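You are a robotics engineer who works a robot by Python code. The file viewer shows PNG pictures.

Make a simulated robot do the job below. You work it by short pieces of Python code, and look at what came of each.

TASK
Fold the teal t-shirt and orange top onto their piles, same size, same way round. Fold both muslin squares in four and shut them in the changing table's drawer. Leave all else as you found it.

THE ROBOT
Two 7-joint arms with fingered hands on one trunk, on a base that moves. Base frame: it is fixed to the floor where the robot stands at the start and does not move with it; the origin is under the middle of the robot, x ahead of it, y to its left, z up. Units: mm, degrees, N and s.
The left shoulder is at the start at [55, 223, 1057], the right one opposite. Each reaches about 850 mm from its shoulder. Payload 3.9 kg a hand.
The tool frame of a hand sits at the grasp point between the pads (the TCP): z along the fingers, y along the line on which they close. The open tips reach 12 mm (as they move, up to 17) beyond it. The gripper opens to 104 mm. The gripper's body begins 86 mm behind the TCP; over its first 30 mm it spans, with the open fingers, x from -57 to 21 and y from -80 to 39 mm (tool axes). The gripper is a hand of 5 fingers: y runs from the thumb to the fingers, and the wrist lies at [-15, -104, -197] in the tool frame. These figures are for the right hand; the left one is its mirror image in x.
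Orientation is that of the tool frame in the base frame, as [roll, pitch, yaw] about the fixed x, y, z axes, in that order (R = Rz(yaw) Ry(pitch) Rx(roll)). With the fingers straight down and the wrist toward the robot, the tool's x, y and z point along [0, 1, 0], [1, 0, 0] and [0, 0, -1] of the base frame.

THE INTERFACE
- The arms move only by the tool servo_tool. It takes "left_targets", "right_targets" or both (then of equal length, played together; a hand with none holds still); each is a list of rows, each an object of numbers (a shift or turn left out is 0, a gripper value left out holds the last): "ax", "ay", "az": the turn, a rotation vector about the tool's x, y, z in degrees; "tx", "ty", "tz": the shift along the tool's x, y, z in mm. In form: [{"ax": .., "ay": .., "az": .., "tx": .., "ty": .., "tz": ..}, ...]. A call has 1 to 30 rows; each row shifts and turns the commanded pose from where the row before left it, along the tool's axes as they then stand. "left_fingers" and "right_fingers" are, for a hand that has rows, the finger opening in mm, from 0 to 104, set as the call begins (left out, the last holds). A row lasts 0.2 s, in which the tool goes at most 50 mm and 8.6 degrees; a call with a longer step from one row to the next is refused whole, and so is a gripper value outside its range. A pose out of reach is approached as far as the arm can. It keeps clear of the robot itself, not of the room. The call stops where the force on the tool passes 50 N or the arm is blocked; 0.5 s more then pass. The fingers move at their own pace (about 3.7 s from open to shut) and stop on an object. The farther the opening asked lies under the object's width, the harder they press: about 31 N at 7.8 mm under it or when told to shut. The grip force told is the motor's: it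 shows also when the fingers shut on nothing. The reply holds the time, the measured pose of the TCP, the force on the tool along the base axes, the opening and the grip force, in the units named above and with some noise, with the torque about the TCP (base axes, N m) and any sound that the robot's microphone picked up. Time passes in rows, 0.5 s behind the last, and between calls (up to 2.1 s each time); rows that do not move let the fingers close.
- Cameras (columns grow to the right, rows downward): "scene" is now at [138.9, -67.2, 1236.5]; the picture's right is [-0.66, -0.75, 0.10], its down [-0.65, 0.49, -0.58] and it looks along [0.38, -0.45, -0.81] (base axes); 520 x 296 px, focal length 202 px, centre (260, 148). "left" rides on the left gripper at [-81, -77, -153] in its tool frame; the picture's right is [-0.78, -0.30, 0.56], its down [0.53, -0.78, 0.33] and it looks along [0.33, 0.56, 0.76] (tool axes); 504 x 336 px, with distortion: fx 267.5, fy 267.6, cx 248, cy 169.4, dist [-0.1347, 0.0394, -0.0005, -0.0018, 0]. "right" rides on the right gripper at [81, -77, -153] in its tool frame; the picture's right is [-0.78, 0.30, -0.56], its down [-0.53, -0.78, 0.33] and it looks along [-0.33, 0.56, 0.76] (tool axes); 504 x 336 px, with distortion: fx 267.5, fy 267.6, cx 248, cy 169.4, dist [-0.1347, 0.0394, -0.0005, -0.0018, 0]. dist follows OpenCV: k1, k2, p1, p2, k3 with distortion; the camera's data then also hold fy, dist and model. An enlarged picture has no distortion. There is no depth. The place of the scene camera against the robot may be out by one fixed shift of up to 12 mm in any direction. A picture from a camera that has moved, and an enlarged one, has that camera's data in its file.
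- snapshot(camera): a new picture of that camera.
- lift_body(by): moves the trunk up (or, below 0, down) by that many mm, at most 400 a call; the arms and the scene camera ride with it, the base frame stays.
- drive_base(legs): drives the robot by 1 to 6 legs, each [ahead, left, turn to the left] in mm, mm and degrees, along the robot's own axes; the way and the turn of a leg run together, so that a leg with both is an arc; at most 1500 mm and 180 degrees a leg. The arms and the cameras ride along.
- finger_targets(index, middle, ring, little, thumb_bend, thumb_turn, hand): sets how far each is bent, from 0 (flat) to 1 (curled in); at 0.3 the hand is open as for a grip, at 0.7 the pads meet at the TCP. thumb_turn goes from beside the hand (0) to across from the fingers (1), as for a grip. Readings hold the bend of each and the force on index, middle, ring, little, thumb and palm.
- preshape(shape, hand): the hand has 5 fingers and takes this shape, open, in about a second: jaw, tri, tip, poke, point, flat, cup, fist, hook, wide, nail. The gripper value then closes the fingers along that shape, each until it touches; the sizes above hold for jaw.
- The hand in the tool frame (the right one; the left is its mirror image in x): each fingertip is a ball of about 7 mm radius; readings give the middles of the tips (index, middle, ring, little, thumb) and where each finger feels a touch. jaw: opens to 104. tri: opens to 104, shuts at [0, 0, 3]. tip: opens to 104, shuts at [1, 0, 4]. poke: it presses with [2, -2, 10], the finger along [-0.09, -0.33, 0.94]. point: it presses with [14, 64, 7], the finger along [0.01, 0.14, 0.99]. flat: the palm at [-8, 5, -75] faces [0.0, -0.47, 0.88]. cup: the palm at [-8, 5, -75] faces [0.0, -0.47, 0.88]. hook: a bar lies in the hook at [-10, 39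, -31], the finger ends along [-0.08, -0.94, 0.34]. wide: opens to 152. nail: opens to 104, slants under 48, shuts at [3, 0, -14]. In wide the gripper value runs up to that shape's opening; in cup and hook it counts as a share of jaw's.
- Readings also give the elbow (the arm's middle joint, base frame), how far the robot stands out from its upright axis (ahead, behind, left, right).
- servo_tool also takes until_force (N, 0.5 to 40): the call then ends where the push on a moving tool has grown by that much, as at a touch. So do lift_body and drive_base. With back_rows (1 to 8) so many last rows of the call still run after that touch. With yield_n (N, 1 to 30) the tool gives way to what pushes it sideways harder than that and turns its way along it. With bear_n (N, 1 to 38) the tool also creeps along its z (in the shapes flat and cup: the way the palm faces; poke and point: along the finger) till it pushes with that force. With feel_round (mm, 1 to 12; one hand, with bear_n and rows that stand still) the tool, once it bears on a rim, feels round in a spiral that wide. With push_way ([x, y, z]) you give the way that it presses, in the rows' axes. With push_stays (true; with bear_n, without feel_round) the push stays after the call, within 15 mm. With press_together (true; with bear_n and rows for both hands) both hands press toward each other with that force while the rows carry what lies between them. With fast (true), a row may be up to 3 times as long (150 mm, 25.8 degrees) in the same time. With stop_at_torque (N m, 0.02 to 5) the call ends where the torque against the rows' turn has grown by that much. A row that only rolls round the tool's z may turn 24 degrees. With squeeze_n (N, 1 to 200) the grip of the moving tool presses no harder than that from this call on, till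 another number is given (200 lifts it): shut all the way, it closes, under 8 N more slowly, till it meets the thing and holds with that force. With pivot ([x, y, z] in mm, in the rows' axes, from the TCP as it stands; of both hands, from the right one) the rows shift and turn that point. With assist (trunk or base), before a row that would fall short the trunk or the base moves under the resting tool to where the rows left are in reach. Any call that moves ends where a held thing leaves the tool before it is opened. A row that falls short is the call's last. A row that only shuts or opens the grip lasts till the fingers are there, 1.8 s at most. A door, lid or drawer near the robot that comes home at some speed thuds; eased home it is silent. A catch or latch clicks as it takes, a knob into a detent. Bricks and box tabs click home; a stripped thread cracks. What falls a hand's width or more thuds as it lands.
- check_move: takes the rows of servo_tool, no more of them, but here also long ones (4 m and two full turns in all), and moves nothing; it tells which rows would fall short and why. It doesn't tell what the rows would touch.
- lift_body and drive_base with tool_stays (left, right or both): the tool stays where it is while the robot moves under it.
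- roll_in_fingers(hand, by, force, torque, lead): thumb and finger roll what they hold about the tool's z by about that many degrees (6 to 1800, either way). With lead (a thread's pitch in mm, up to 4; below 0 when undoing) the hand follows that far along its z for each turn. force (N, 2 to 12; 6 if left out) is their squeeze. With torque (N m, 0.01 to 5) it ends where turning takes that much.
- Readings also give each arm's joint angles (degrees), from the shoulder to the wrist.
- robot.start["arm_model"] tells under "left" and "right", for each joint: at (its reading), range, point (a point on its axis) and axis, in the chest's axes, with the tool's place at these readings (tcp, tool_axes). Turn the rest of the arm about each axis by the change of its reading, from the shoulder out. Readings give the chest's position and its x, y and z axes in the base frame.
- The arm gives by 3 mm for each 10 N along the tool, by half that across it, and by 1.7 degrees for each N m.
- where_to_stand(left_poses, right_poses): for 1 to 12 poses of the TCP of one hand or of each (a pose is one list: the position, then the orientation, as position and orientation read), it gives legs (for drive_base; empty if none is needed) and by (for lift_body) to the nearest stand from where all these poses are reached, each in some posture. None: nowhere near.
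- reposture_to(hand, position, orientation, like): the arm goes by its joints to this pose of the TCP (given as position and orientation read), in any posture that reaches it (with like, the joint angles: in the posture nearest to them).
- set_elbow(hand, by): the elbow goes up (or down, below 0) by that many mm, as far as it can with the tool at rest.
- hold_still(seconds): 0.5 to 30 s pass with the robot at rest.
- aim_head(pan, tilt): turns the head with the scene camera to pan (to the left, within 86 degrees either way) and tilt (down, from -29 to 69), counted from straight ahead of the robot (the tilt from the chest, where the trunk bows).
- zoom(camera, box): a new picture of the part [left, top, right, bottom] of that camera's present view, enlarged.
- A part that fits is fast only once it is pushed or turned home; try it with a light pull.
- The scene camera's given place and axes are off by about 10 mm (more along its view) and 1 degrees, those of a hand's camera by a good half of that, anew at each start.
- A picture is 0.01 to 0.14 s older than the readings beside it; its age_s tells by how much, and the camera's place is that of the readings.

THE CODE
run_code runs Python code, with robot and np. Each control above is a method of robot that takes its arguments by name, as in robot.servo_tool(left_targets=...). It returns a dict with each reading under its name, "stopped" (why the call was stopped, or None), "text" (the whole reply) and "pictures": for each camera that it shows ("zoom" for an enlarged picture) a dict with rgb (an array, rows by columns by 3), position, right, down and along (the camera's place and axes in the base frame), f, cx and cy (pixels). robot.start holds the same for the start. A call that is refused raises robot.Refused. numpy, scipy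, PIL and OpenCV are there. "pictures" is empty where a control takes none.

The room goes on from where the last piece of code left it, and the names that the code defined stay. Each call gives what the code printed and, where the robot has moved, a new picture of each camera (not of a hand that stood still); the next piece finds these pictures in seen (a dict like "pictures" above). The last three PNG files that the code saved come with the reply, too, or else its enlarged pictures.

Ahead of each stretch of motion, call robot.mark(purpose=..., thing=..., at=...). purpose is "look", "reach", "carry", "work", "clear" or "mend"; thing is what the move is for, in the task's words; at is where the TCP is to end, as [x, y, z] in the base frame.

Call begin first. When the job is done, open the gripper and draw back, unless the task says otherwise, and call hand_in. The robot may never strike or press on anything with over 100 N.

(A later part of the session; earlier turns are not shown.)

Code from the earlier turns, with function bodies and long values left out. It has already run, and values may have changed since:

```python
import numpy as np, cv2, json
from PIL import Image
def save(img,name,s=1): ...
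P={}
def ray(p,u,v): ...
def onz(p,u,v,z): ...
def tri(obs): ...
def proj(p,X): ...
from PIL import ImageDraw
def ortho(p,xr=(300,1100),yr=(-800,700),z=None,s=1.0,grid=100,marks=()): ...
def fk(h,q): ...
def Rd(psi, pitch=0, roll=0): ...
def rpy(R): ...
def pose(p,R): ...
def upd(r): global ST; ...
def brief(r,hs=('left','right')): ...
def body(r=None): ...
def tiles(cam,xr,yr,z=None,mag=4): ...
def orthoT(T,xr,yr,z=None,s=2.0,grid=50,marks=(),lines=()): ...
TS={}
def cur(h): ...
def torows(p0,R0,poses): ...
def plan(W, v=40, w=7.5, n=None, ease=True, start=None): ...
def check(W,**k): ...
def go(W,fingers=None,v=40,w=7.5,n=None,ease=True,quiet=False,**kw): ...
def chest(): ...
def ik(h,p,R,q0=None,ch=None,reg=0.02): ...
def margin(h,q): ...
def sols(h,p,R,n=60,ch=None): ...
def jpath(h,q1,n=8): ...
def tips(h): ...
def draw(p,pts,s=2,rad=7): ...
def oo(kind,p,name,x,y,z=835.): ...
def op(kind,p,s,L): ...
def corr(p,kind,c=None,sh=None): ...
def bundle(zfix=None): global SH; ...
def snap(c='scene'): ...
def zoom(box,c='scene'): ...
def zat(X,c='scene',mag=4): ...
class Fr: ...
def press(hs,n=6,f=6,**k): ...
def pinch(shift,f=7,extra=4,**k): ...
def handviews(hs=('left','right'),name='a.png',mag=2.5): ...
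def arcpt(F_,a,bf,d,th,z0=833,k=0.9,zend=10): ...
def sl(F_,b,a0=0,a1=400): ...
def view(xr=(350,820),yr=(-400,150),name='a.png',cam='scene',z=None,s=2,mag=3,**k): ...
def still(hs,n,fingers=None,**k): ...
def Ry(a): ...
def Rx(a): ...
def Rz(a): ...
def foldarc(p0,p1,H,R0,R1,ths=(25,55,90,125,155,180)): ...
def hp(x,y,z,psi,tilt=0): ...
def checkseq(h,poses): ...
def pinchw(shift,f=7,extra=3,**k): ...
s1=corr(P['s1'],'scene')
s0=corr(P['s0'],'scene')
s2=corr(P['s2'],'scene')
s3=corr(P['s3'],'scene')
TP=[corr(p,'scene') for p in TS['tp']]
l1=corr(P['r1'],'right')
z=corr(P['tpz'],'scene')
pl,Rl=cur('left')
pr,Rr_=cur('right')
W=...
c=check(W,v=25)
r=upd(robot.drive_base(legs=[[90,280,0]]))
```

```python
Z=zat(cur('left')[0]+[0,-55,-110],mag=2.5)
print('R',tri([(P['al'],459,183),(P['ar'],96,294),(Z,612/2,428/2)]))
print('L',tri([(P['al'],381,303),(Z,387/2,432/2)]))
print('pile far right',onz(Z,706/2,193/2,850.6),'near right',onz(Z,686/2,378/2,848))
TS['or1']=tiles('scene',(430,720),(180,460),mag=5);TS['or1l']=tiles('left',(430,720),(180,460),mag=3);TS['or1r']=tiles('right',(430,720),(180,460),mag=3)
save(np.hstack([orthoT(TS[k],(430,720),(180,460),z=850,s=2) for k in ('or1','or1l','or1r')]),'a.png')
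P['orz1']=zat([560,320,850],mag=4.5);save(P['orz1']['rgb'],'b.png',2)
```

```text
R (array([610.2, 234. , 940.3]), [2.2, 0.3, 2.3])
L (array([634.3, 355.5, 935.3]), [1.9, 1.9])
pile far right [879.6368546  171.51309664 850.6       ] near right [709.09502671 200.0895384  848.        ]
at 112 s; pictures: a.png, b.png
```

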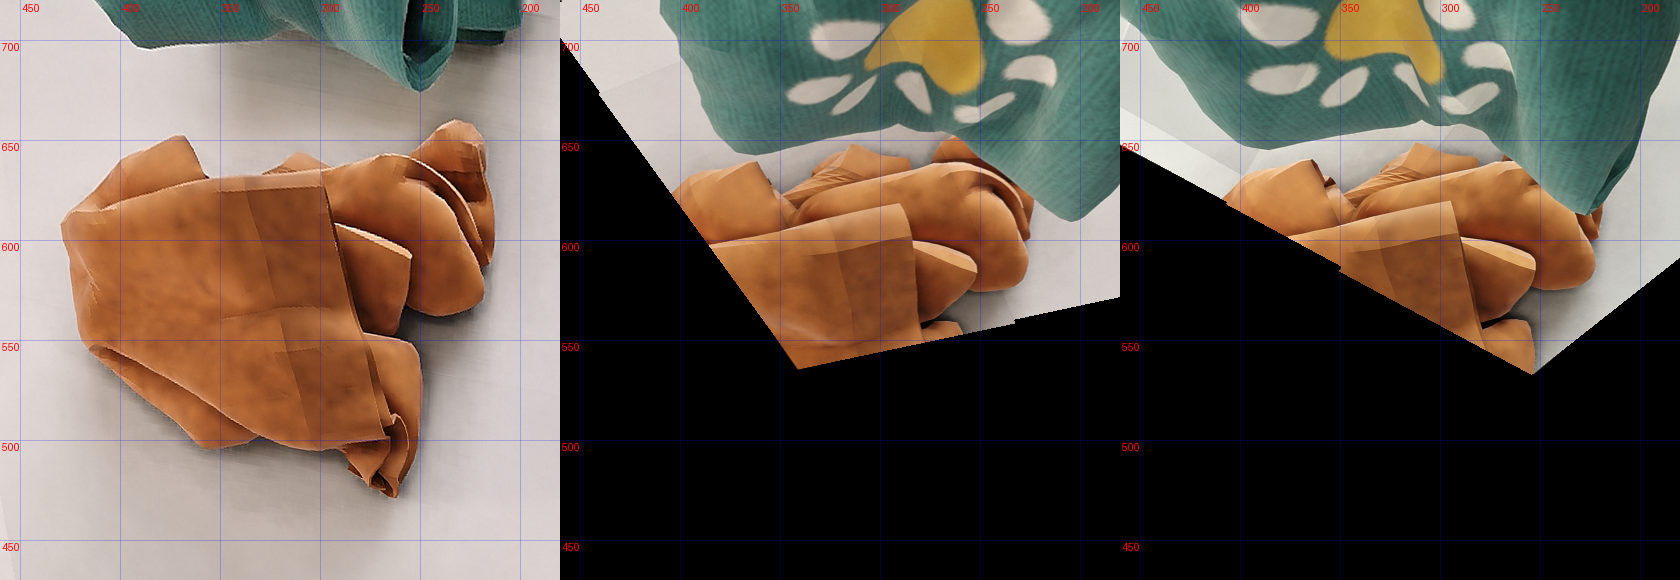

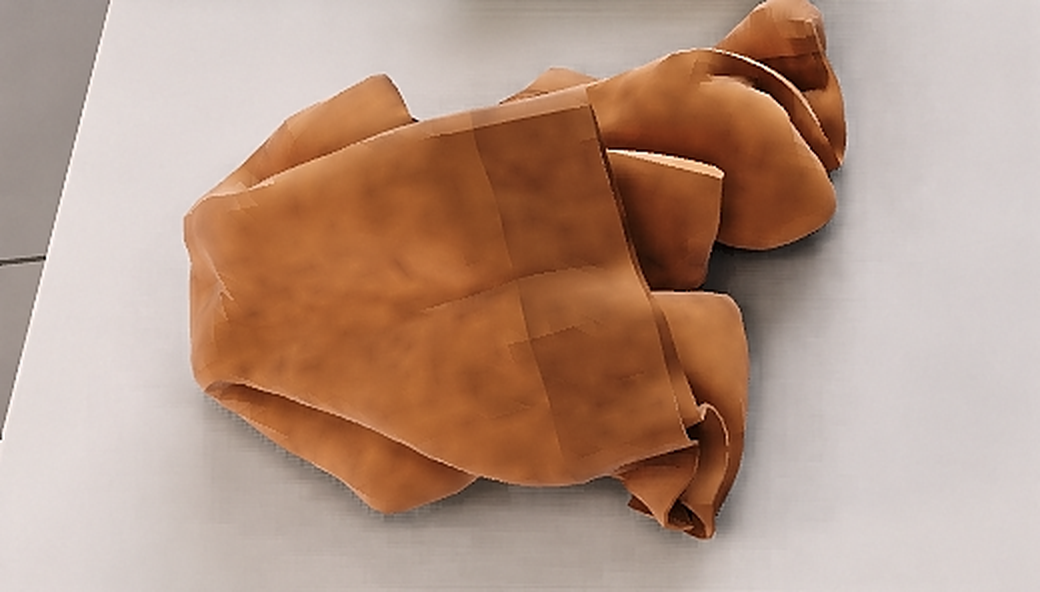

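```python
pl,Rl=cur('left');pr,Rr_=cur('right');mid=(pl+pr)/2;half=(pl-pr)/2;half[2]=0
def two(cs,half,Rl,Rr): return {'left':[(np.array(c)+half,Rl) for c in cs],'right':[(np.array(c)-half,Rr) for c in cs]}
W=two([[775,268,1030],[803,264,975],[835,261,925],[855,259,888]],half,Rl,Rr_)
c=check(W,v=22)
if 'every row' in c['text']:
    r=go(W,v=22)
    view(xr=(650,980),yr=(120,430),z=860,s=2.5,lines=[[(727,358),(703,200),(879,171),(903,337),(727,358)]])
    handviews(name='b.png',mag=1.0)
```

```text
13 rows: every row is in reach
left fingertips at the last pose, as now bent (base frame): [[861.0, 308.0, 884.0], [873.0, 323.0, 883.0], [881.0, 336.0, 888.0], [893.0, 347.0, 900.0], [856.0, 324.0, 885.0]]
right fingertips at the last pose, as now bent (base frame): [[854.0, 215.0, 884.0], [858.0, 201.0, 883.0], [860.0, 180.0, 888.0], [867.0, 166.0, 900.0], [839.0, 201.0, 886.0]]
t=115.1 stop=None
 l p=[863.2, 314.2, 887.8] o=[179.8, 0.0, 49.9] F=[-0.3, -1.1, 0.4] open=0.0 gf=30.4 q=[71, 24, -73, 52, 82, -49, -19] el=[510.0, 506.0, 1119.0]
 r p=[847.3, 204.0, 888.0] o=[-179.9, -0.5, 114.1] F=[-0.1, 0.5, 0.3] open=0.6 gf=31.3 q=[69, 2, -71, 50, 48, -54, 24] el=[526.0, -51.0, 1102.0]
 left joints allow a turn about the tool's z of: [20.0, -110.0]
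 right joints allow a turn about the tool's z of: [60.0, -30.0]
at 115 s; pictures: scene, right, left, a.png, b.png
```

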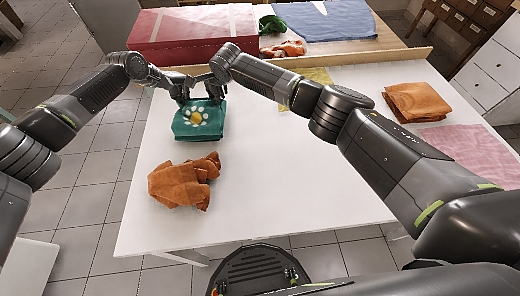

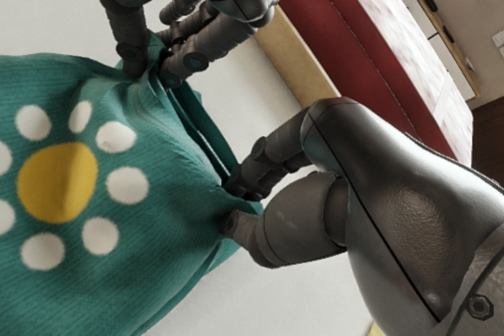

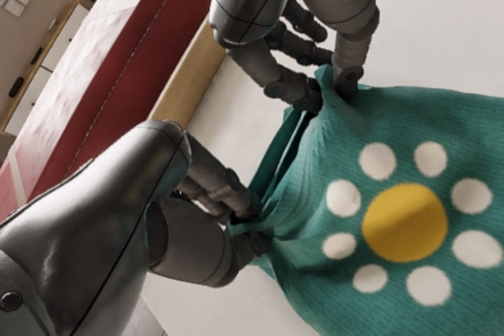

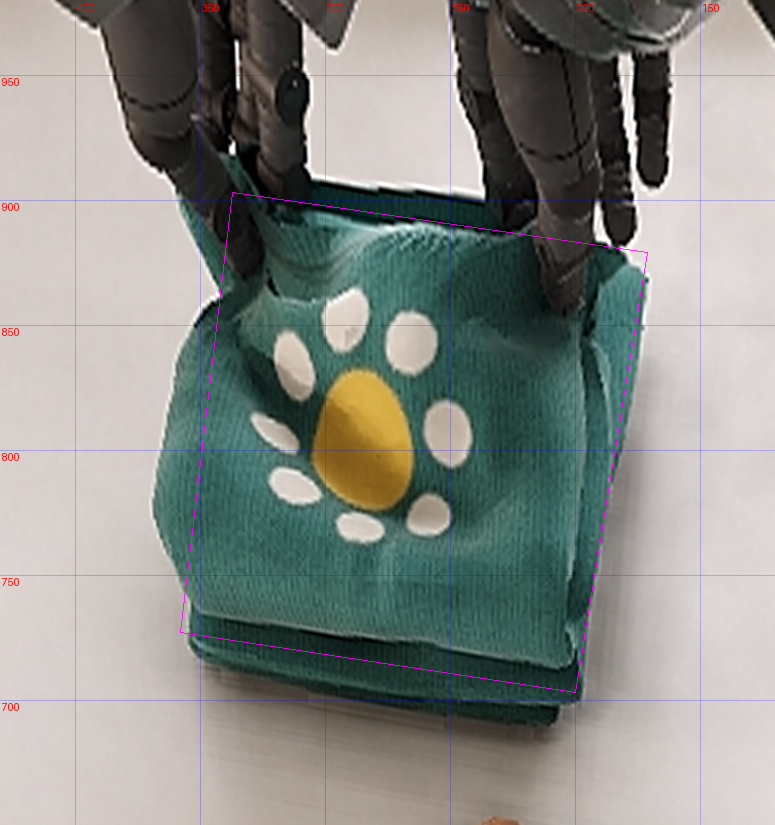

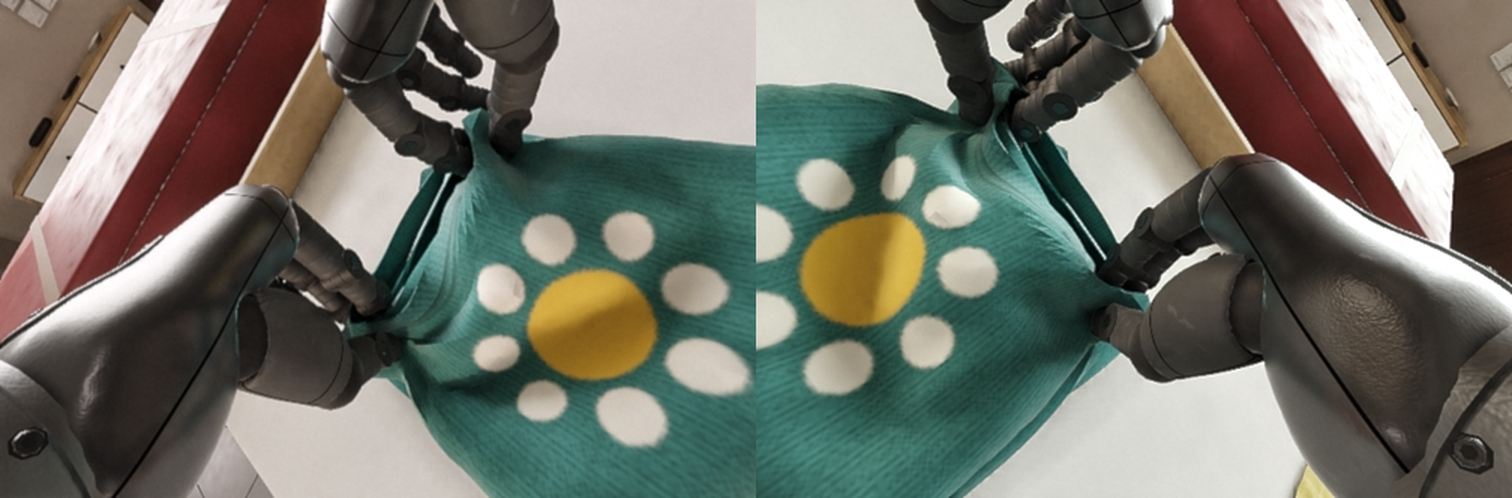

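```python
W=two([[856,256,875]],half,Rl,Rr_)
r=go(W,n=3)
robot.mark(purpose="clear",thing="folded teal t-shirt",at=[860,380,950])
r=still(['left','right'],7,{'left':40,'right':40})
pl,_=cur('left');pr,_=cur('right')
W={'left':[(pl+[3,0,30],Rl),(pl+[-30,50,75],Rd(-55))],'right':[(pr+[3,0,30],Rr_),(pr+[-70,-80,75],Rd(35))]}
r=go(W,v=25)
view(xr=(650,980),yr=(120,430),z=865,s=2.5,lines=[[(727,358),(703,200),(879,171),(903,337),(727,358)]])
A=zat([800,265,865],'right',1.5);B=zat([800,265,865],'left',1.5);save(np.hstack([B['rgb'],A['rgb']]),'b.png',1.5)
```

```text
t=116.2 stop=None
 l p=[864.1, 311.7, 875.9] o=[179.8, -0.1, 49.9] F=[-0.3, -1.7, 1.0] open=0.0 gf=30.8 q=[70, 23, -73, 50, 82, -48, -20] el=[511.0, 500.0, 1114.0]
 r p=[847.8, 200.2, 875.0] o=[-179.9, -0.5, 114.1] F=[-0.1, 0.9, 1.1] open=0.6 gf=31.1 q=[68, 2, -71, 48, 48, -53, 24] el=[524.0, -50.0, 1097.0]
 left joints allow a turn about the tool's z of: [20.0, -100.0]
 right joints allow a turn about the tool's z of: [60.0, -30.0]
t=121.1 stop=None
 l p=[834.8, 361.4, 950.1] o=[180.0, 0.2, 35.0] F=[0.1, -0.2, -0.1] open=39.9 gf=0.1 q=[74, 32, -68, 57, 94, -62, -38] el=[496.0, 549.0, 1142.0]
 r p=[777.3, 119.6, 950.2] o=[179.8, 0.0, 124.9] F=[0.4, -0.5, 0.2] open=40.7 gf=0.1 q=[68, 26, -68, 84, 56, -64, 20] el=[501.0, -181.0, 1108.0]
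 left joints allow a turn about the tool's z of: [30.0, -150.0]
 right joints allow a turn about the tool's z of: [130.0, -80.0]
at 121 s; pictures: scene, right, left, a.png, b.png
```

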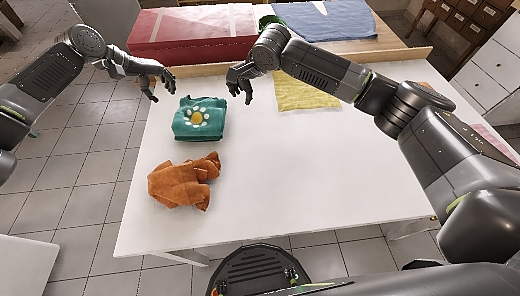

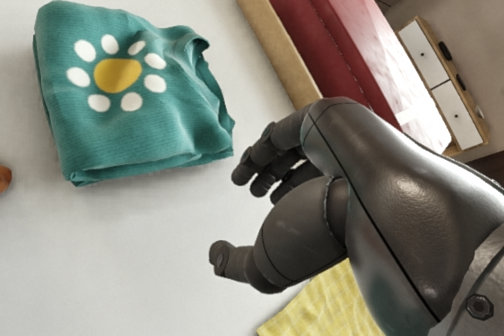

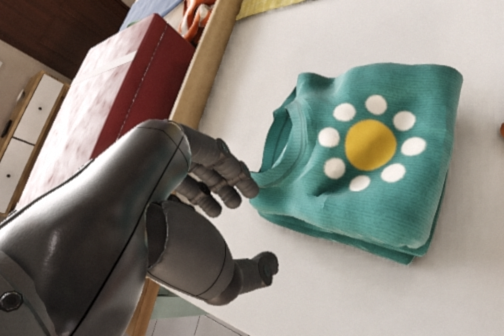

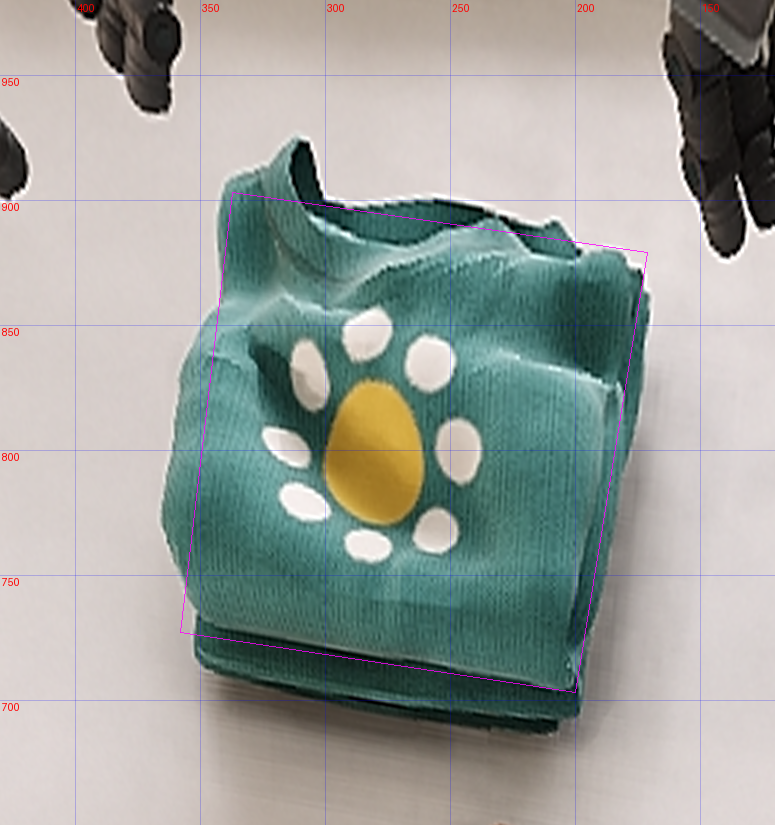

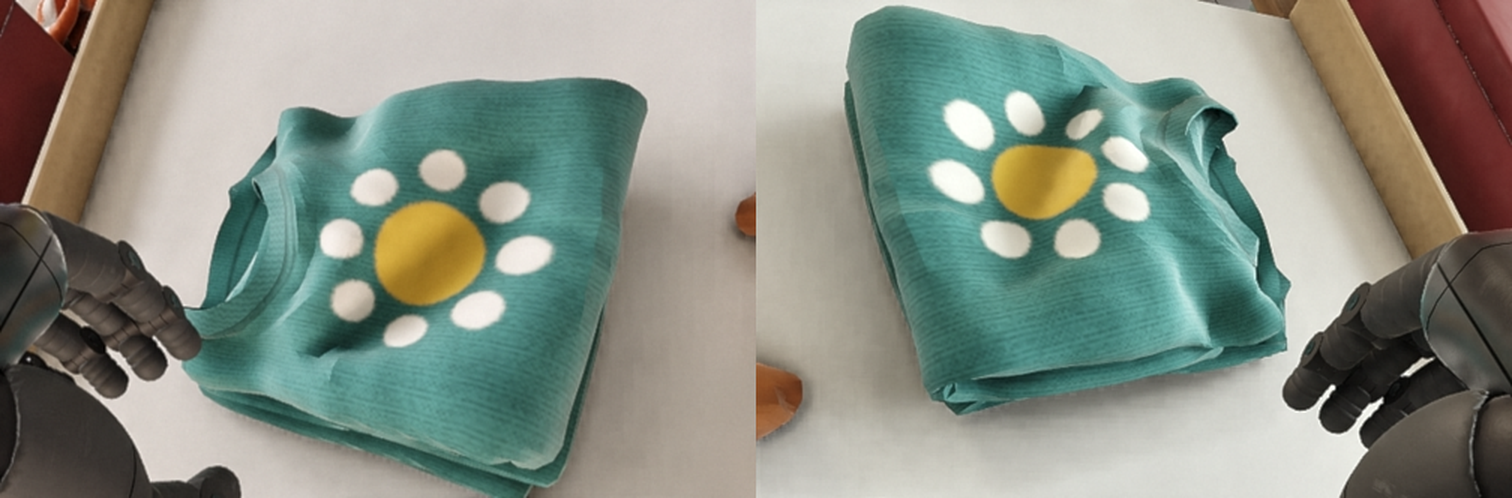

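```python
from scipy import ndimage as ndi
def gray_ortho(T,xr,yr,z,s):
    xs=np.arange(xr[1],xr[0],-1/s); ys=np.arange(yr[1],yr[0],-1/s)
    X,Y=np.meshgrid(xs,ys,indexing='ij');G=np.stack([X,Y,np.broadcast_to(z,X.shape)],-1)
    img=np.zeros(X.shape+(3,),np.float32);val=np.zeros(X.shape,bool)
    for p in T[1:] if len(T)>1 else T:
        u,v=proj(p,G);H,W=p['rgb'].shape[:2];ok=(u>2)&(u<W-2)&(v>2)&(v<H-2)
        if not ok.any(): continue
        t=cv2.remap(np.ascontiguousarray(p['rgb']),(u-0.5).astype(np.float32),(v-0.5).astype(np.float32),cv2.INTER_LINEAR)
        img[ok]=t[ok];val|=ok
    return img,val
def sweep(Ts,xr,yr,zs,s=1.0,win=6):
    C=[]
    for z in zs:
        I=[]
        for T in Ts:
            im,val=gray_ortho(T,xr,yr,float(z),s);g=np.log(cv2.GaussianBlur(im,(0,0),1.0).sum(-1)+30);g=g-cv2.GaussianBlur(g,(0,0),win*1.5);I.append((g,val))
        c=0;n=0
        for i in range(len(I)):
            for j in range(i):
                a,b=I[i][0],I[j][0];B=lambda q:cv2.GaussianBlur(q,(0,0),win);w=(I[i][1]&I[j][1]).astype(np.float32)
                c=c+w*B(a*b)/np.sqrt((B(a*a)+1e-4)*(B(b*b)+1e-4));n=n+w
        C.append(c/np.maximum(n,1))
    C=np.array(C);return np.array(zs)[C.argmax(0)],C.max(0)
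def showH(Hm,Cm,xr,yr,s,lo,hi,up=2.5,step=20):
    col=cv2.applyColorMap(np.clip((Hm-lo)/(hi-lo)*255,0,255).astype(np.uint8),cv2.COLORMAP_TURBO)[...,::-1].copy();col[Cm<0.4]//=3
    im=Image.fromarray(col).resize((int(col.shape[1]*up),int(col.shape[0]*up)),Image.NEAREST);d=ImageDraw.Draw(im)
    for i in range(step//2,Hm.shape[0],step):
        for j in range(step//2,Hm.shape[1],step):
            if Cm[i,j]>0.4: d.text((j*up-8,i*up-5),str(int(Hm[i,j]-822)),fill=(0,0,0))
    return np.array(im)
xr,yr=(680,940),(140,400)
Ts=[tiles('scene',xr,yr,865,4),tiles('left',xr,yr,865,2),tiles('right',xr,yr,865,2)]
Hm,Cm=sweep(Ts,xr,yr,np.arange(820,915,2))
tex=gray_ortho(Ts[0],xr,yr,ndi.median_filter(Hm,15).astype(float),1.0)[0].astype(np.uint8)
save(np.hstack([showH(Hm,Cm,xr,yr,1,820,910),cv2.resize(tex,None,fx=2.5,fy=2.5)]),'a.png')
```

```text
at 121 s; pictures: a.png
```

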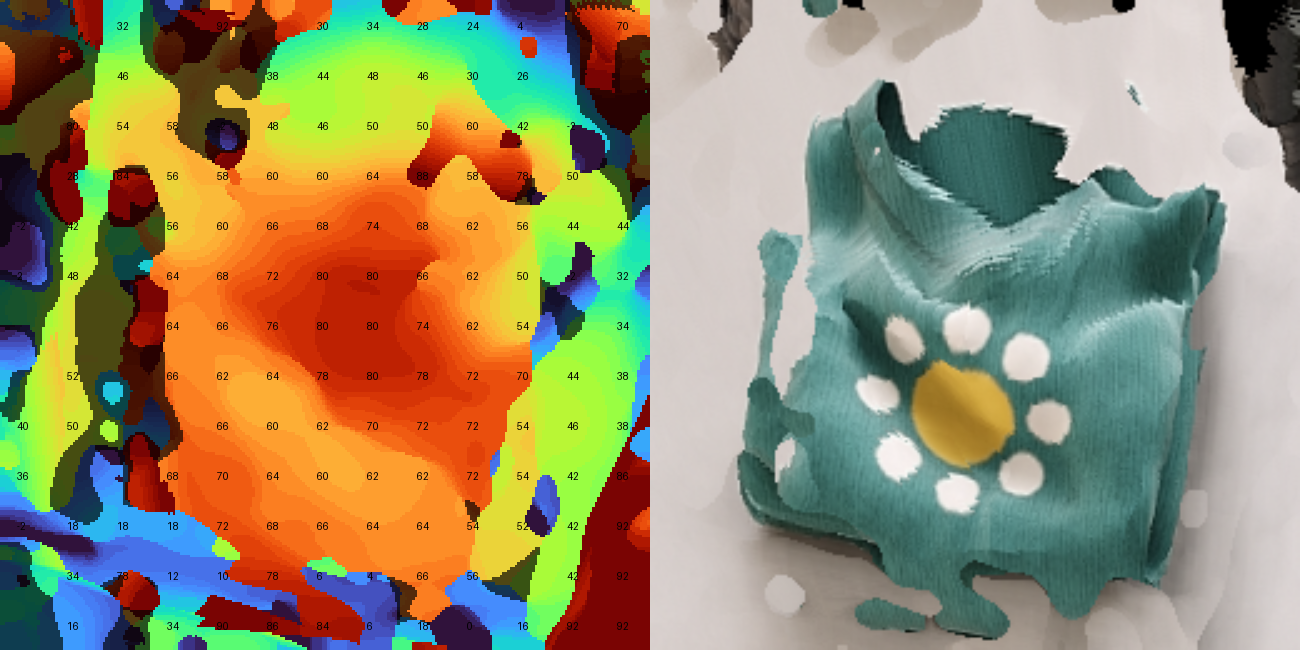

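```python
def flatpose(h,c,psi,zpalm):
    R=Rd(psi,28);yh=np.array([np.cos(np.radians(psi)),np.sin(np.radians(psi)),0]);xh=R[:,0]
    p=np.array([c[0],c[1],zpalm-67.])-10*yh-(15 if h=='left' else -15)*xh
    return p,R
robot.mark(purpose="work",thing="folded teal t-shirt, pat it flat",at=flatpose('left',(795,268),-60,880)[0].tolist())
r=upd(robot.preshape(shape='flat',hand='left'));print(r['left_fingertips'])
W={'left':[flatpose('left',(800,290),-60,975),flatpose('left',(795,268),-60,920)]}
c=check(W)
print(ik('left',*W['left'][-1]))
```

```text
[[-10.7, 90.5, -18.7], [11.6, 102.6, -15.9], [32.2, 94.1, -20.2], [54.2, 71.0, -31.3], [-46.2, 53.0, -46.0]]
7 rows: every row is in reach
left fingertips at the last pose, as now bent (base frame): [[803.0, 203.0, 912.0], [828.0, 203.0, 915.0], [841.0, 223.0, 915.0], [848.0, 255.0, 914.0], [750.0, 225.0, 918.0]]
(array([ 43.73397676,  33.20956731, -51.57927264,  71.57861503,
       106.22478584, -37.3902648 , -63.54487948]), np.float64(0.012071754762284243), array([ 423.03553034,  558.58233139, 1017.81612925]))
at 122 s; pictures: scene, left
```

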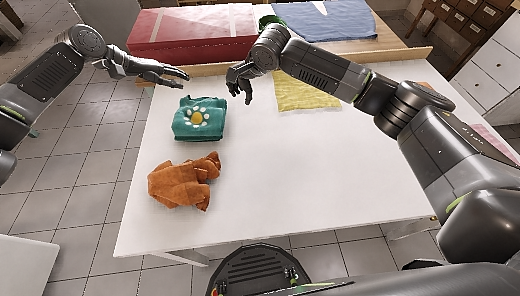

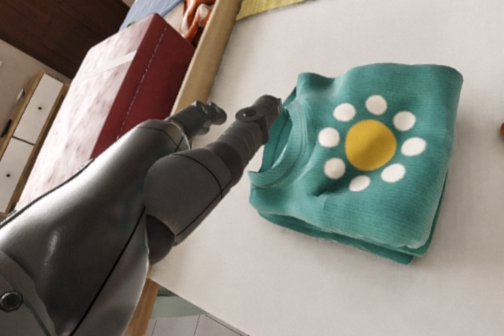

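```python
W={'left':[flatpose('left',(800,290),-60,965),flatpose('left',(795,272),-60,915)]}
r=go(W,v=30)
r=press(['left'],n=14,f=12)
save(zat([800,265,865],mag=3.5)['rgb'],'b.png',2)
robot.mark(purpose="clear",thing="folded teal t-shirt",at=[770,380,930])
pl,Rl=cur('left')
r=go({'left':[(pl+[0,0,45],Rl),(np.array([770,385,925]),Rd(-58,12))]},v=30)
xr,yr=(680,940),(140,400)
Ts=[tiles('scene',xr,yr,865,4),tiles('left',xr,yr,865,2),tiles('right',xr,yr,865,2)]
Hm,Cm=sweep(Ts,xr,yr,np.arange(820,915,2))
save(np.hstack([showH(Hm,Cm,xr,yr,1,820,910),orthoT(Ts[0],xr,yr,875,2.5,lines=[[(727,358),(703,200),(879,171),(903,337),(727,358)]])]),'a.png')
```

```text
t=124.6 stop=None
 l p=[778.1, 274.4, 848.0] o=[152.2, -0.4, 29.9] F=[-0.1, -0.9, 0.1] open=0.0 gf=0.0 q=[44, 34, -54, 70, 110, -37, -66] el=[422.0, 560.0, 1024.0]
 left joints allow a turn about the tool's z of: [80.0, -10.0]
t=128.0 stop=None
 l p=[778.0, 274.2, 798.5] o=[151.8, -0.4, 30.0] F=[-0.1, -0.9, 4.3] open=0.0 gf=0.0 q=[40, 29, -49, 61, 112, -39, -78] el=[418.0, 534.0, 999.0]
 left_mean force: [0.07, -0.78, 2.23]
 right_mean force: [0.01, -0.43, 0.27]
 left joints allow a turn about the tool's z of: [50.0, -20.0]
   left [0.0, 0.0, 0.0, 0.0, 0.1, 0.1] [[-11.5, 96.6, -24.8], [9.3, 106.1, -20.0], [33.2, 98.1, -23.6], [54.7, 75.3, -36.0], [-40.3, 55.8, -46.5]]
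t=131.0 stop=None
 l p=[770.0, 385.4, 922.3] o=[168.2, 0.1, 31.9] F=[-0.1, -0.9, 0.0] open=0.0 gf=0.1 q=[58, 48, -59, 78, 100, -52, -45] el=[422.0, 620.0, 1100.0]
 left joints allow a turn about the tool's z of: [80.0, -220.0]
at 131 s; pictures: scene, left, b.png, a.png
```

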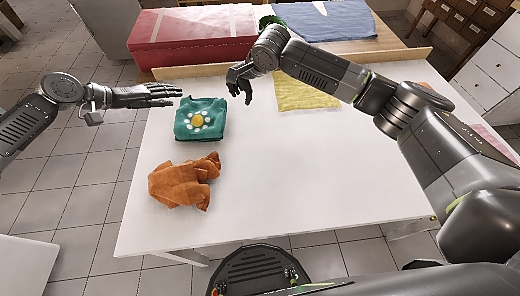

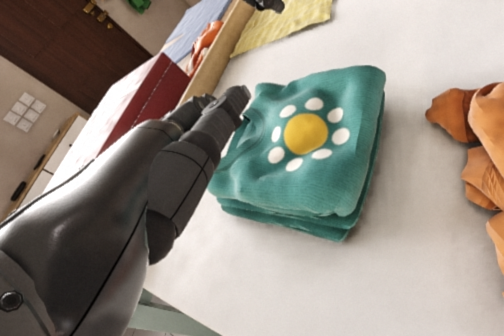

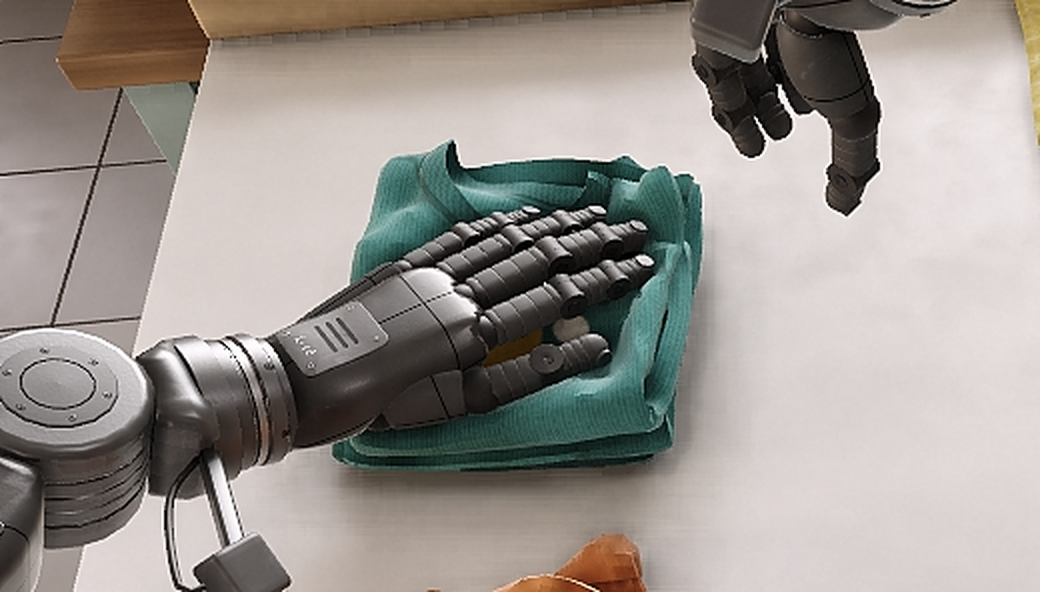

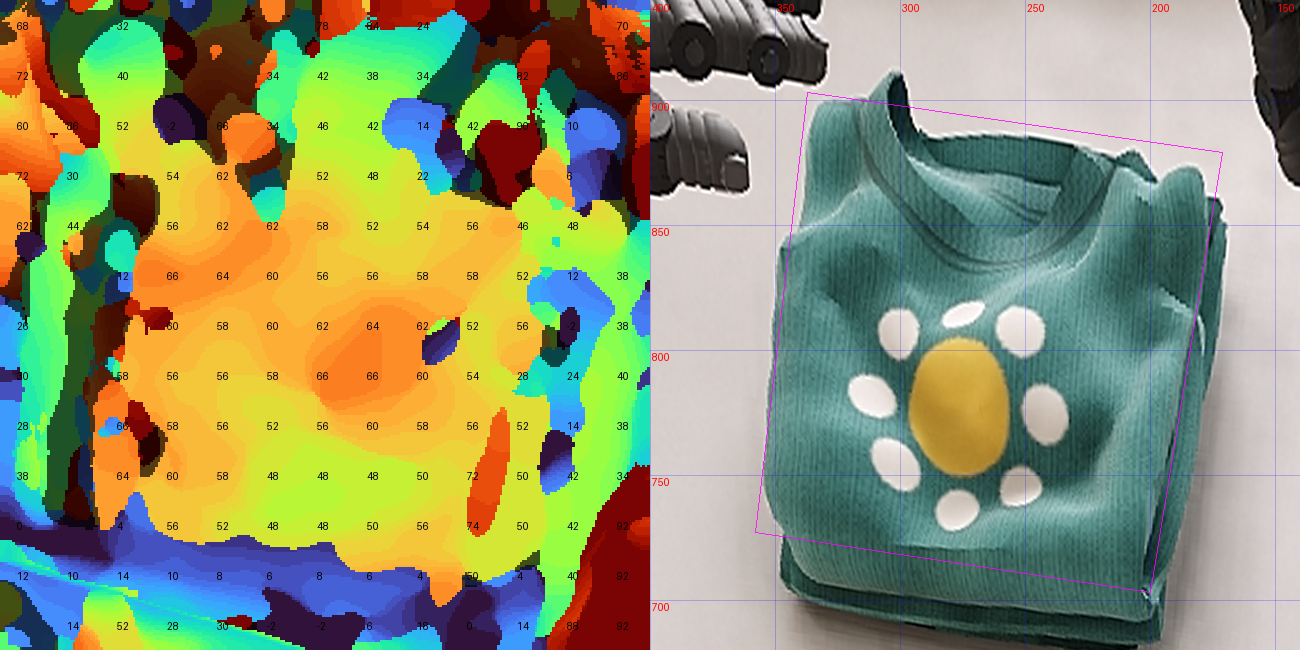

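```python
robot.mark(purpose="reach",thing="orange top, hem corner",at=[480,215,955])
pl,Rl=cur('left');pr,Rr_=cur('right')
r=upd(robot.preshape(shape='jaw',hand='left'))
r=go({'left':[(np.array([790,440,975]),Rd(-65,5))],'right':[(np.array([700,170,975]),Rd(45))]},fingers={'left':40,'right':40},quiet=True)
r=upd(robot.drive_base(legs=[[-95,-70,0]]));brief(r);body()
W={'left':[hp(640,380,975,-85)],'right':[hp(500,190,960,55)]}
c=check(W)
if 'every row' in c['text']: r=go(W)
r=upd(robot.aim_head(pan=10,tilt=55))
X=[560,300,850]
save(zat(X,'scene',4.5)['rgb'],'a.png',2);save(zat(X,'right',1.6)['rgb'],'b.png',2);save(zat(X,'left',1.6)['rgb'],'c.png',2)
```

```text
t=135.0 stop=None
 l p=[693.3, 370.1, 975.1] o=[175.0, 0.1, 25.0] F=[-0.1, -0.1, 0.0] open=40.3 gf=0.0 q=[69, 44, -58, 63, 102, -71, -56] el=[356.0, 536.0, 1136.0]
 r p=[603.9, 100.2, 974.1] o=[-179.9, 0.1, 135.0] F=[-0.7, -0.1, 0.0] open=40.7 gf=0.0 q=[68, 25, -68, 99, 57, -70, 23] el=[405.0, -249.0, 1107.0]
{'trunk travel left (down, up)': [-333.0, 59.0], 'robot x, y, heading': [108.8, 96.3, -0.0], 'stands out': [650.0, 350.0, 520.0, 420.0], 'chest position': [84.9, 99.4, 1218.3], 'chest axes': [[0.9999, -0.0019, -0.016], [0.0019, 1.0, -0.0012], [0.016, 0.0012, 0.9999]], 'head pan, tilt': [-10.1, 55.0]}
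5 rows: every row is in reach
left fingertips at the last pose, as now bent (base frame): [[636.0, 353.0, 972.0], [653.0, 354.0, 972.0], [670.0, 354.0, 976.0], [685.0, 353.0, 988.0], [637.0, 407.0, 973.0]]
right fingertips at the last pose, as now bent (base frame): [[510.0, 215.0, 957.0], [524.0, 205.0, 957.0], [539.0, 196.0, 961.0], [552.0, 189.0, 973.0], [484.0, 167.0, 958.0]]
t=136.7 stop=None
 l p=[640.0, 379.8, 975.4] o=[179.8, 0.1, 5.3] F=[-0.3, -0.3, -0.1] open=40.3 gf=0.0 q=[69, 46, -58, 67, 105, -84, -69] el=[349.0, 546.0, 1140.0]
 r p=[499.9, 189.6, 960.3] o=[-180.0, 0.1, 144.9] F=[0.3, -0.5, 0.3] open=40.7 gf=0.2 q=[65, 16, -73, 109, 49, -74, 32] el=[412.0, -197.0, 1083.0]
 left joints allow a turn about the tool's z of: [90.0, -240.0]
 right joints allow a turn about the tool's z of: [150.0, -190.0]
at 138 s; pictures: scene, right, left, a.png, b.png, c.png
```

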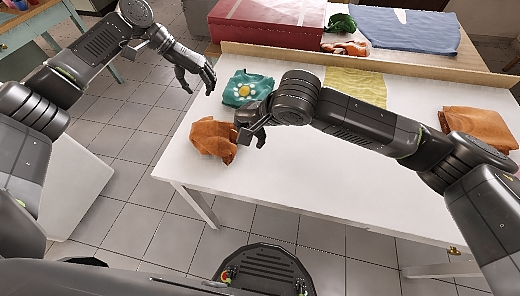

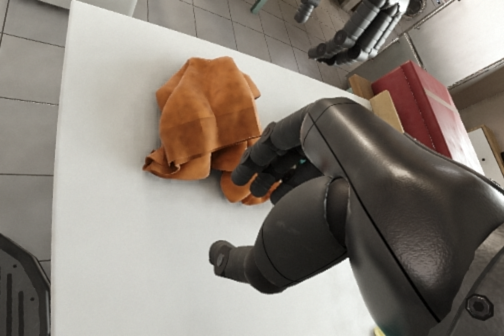

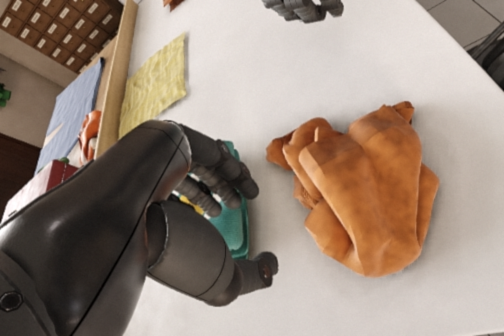

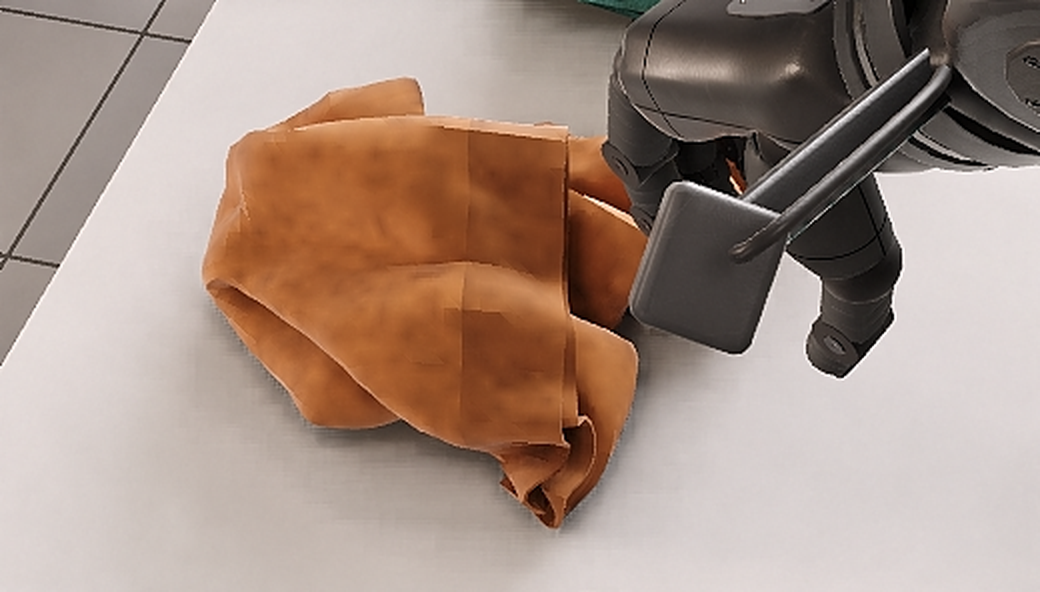

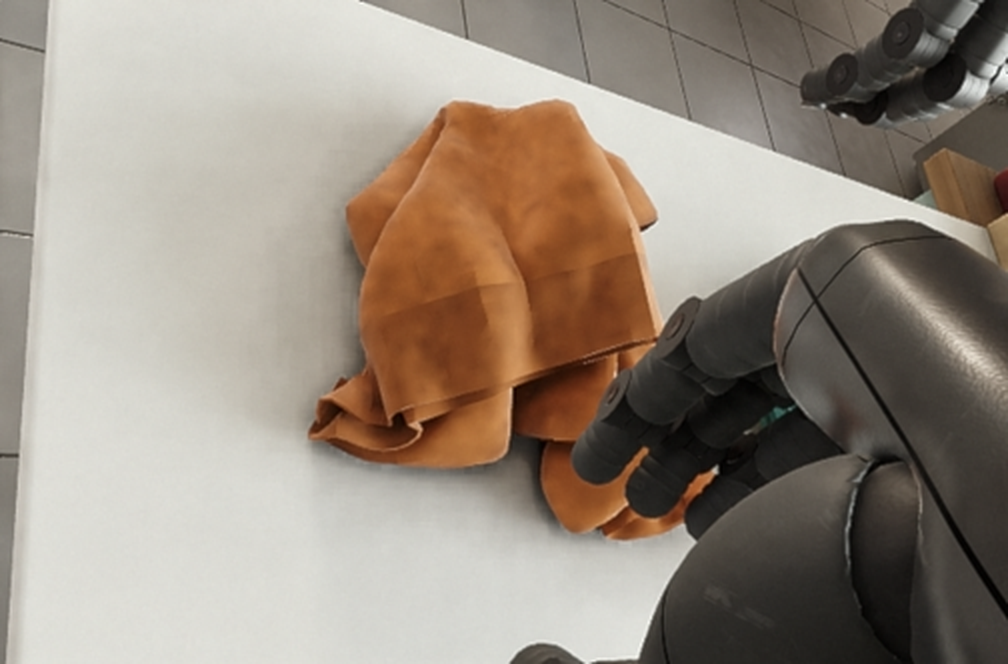

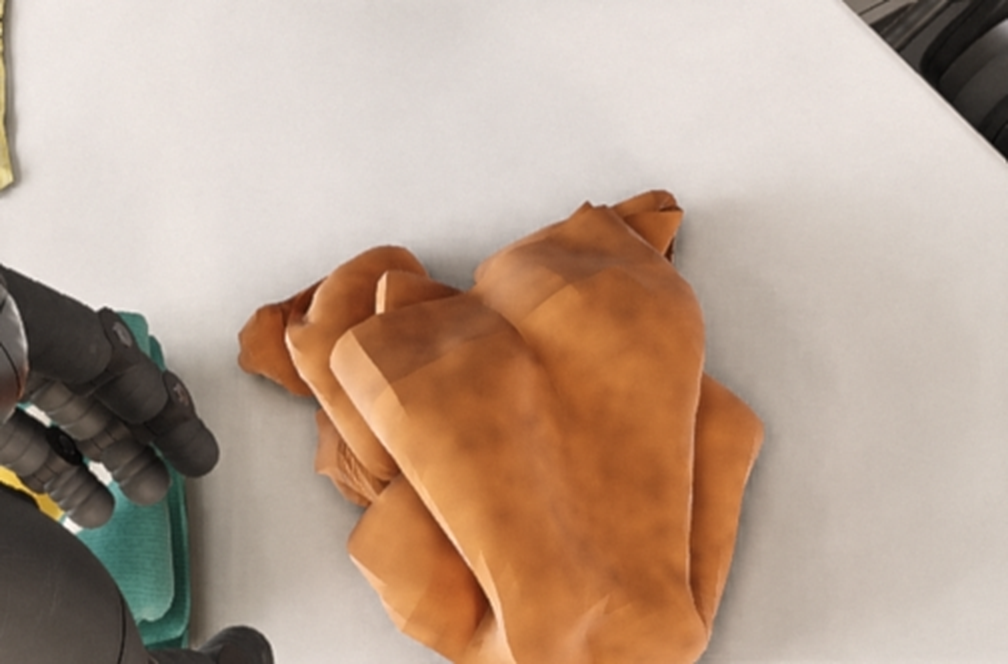

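```python
Zr=zat([505,265,845],'right',5);Zs=zat([505,265,845],'scene',8);Zl=zat([505,265,845],'left',5)
save(Zr['rgb'],'a.png',2);save(Zs['rgb'],'b.png',2);save(Zl['rgb'],'c.png',2)
```

```text
at 138 s; pictures: a.png, b.png, c.png
```

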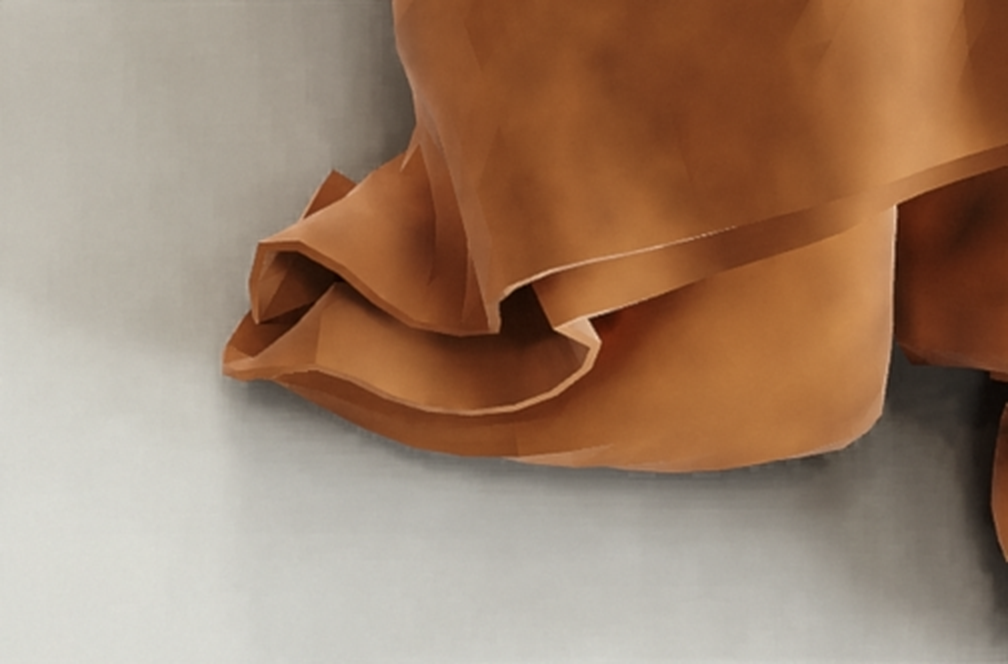

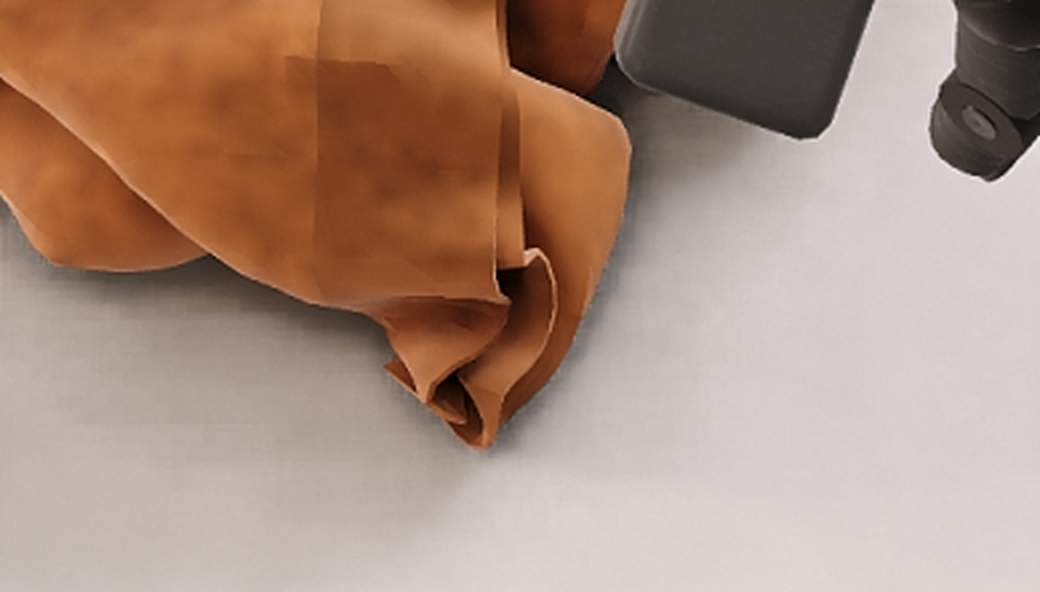

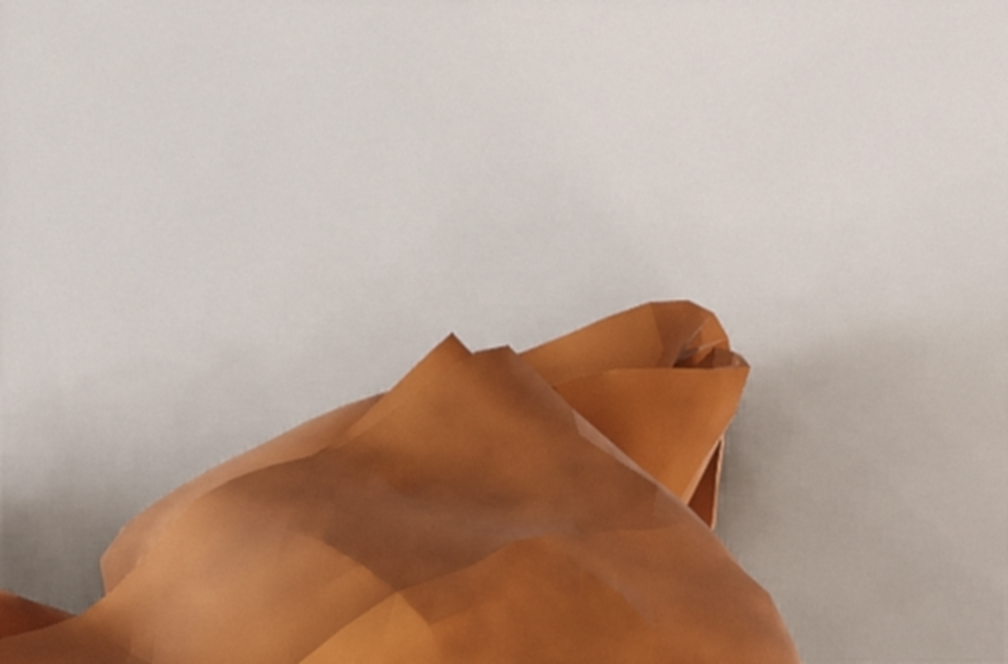

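```python
for n_,a,b,c_ in [('A',(225,372),(482,448),(690,302)),('B',(262,243),(426,400),(749,367)),('C',(334,172),(386,367),(712,528)),('D',(497,330),(508,302),(510,348)),('E',(598,345),(545,252),(452,333))]:
    print(n_,tri([(Zr,a[0]/2,a[1]/2),(Zs,b[0]/2,b[1]/2),(Zl,c_[0]/2,c_[1]/2)]))
print('roll',tri([(Zr,880/2,415/2),(Zs,630/2,140/2),(Zl,103/2,560/2)]))
xr,yr=(440,680),(180,440)
Ts=[tiles('scene',xr,yr,855,4),tiles('left',xr,yr,855,2),tiles('right',xr,yr,855,2)]
Hm,Cm=sweep(Ts,xr,yr,np.arange(820,915,2))
save(np.hstack([showH(Hm,Cm,xr,yr,1,820,910),orthoT(Ts[1],xr,yr,860,2.5)]),'a.png')
```

```text
A (array([479. , 266.4, 829.9]), [1.2, 1.7, 2.4])
B (array([482.2, 279.7, 835.9]), [1.0, 1.4, 0.9])
C (array([493.7, 292.5, 826.6]), [0.7, 0.9, 0.7])
D (array([503. , 266.6, 844.3]), [1.0, 0.8, 0.8])
E (array([510.5, 262.2, 850.4]), [1.6, 2.2, 3.8])
roll (array([555.5, 257.4, 830.5]), [1.6, 1.6, 0.1])
at 138 s; pictures: a.png
```

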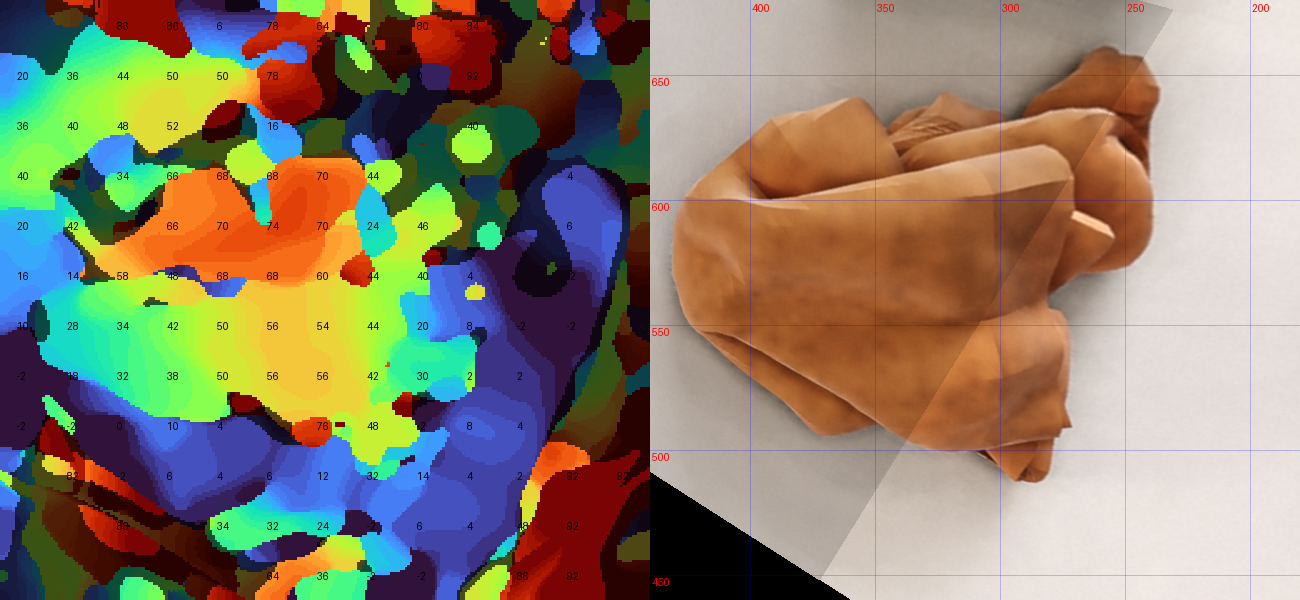

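```python
robot.mark(purpose="reach",thing="orange top, hem corner",at=[491,274,840])
W={'right':[hp(490,262,905,88),hp(491,274,868,95),hp(491,274,840,95)]}
c=check(W)
if 'every row' in c['text']:
    r=go(W,v=28)
    handviews(['right'],name='a.png',mag=2)
    r=still(['right'],2,{'right':0});r=still(['right'],6);brief(r,['right']);print(r['right_fingertips'])
    robot.mark(purpose="work",thing="orange top, draw it out",at=[490,230,930])
    r=go({'right':[hp(488,268,880,92),hp(485,235,930,85)]},v=20)
    handviews(['right'],name='b.png',mag=1.2)
    save(zat([530,290,870],'left',1.6)['rgb'],'c.png',2)
```

```text
8 rows: every row is in reach
right fingertips at the last pose, as now bent (base frame): [[482.0, 300.0, 836.0], [499.0, 302.0, 836.0], [516.0, 304.0, 840.0], [531.0, 308.0, 852.0], [493.0, 246.0, 837.0]]
t=140.1 stop=None
 r p=[490.5, 274.3, 840.2] o=[-180.0, 0.1, -174.9] F=[-0.1, -0.2, 1.5] open=40.7 gf=0.1 q=[59, 1, -81, 76, 74, -56, -28] el=[403.0, -113.0, 1050.0]
 right joints allow a turn about the tool's z of: [100.0, -50.0]
t=144.1 stop=None
 r p=[490.5, 274.2, 840.3] o=[-180.0, 0.0, -174.9] F=[0.0, 0.0, 0.9] open=0.0 gf=31.1 q=[59, 1, -81, 76, 74, -56, -28] el=[404.0, -113.0, 1050.0]
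 left_mean force: [-0.48, -0.37, -0.14]
 right_mean force: [0.24, 0.04, 0.94]
 right joints allow a turn about the tool's z of: [100.0, -50.0]
[[7.0, 3.1, 3.8], [-11.8, 0.8, 5.8], [-28.2, -1.3, -0.2], [-42.9, 2.6, -11.3], [0.2, -8.1, 3.5]]
t=146.0 stop=None
 r p=[484.8, 234.5, 930.0] o=[-179.9, 0.0, 175.1] F=[0.2, -0.3, -0.1] open=0.0 gf=31.0 q=[66, 10, -77, 95, 69, -63, -5] el=[420.0, -164.0, 1086.0]
 right joints allow a turn about the tool's z of: [150.0, -100.0]
at 146 s; pictures: scene, right, a.png, b.png, c.png
```

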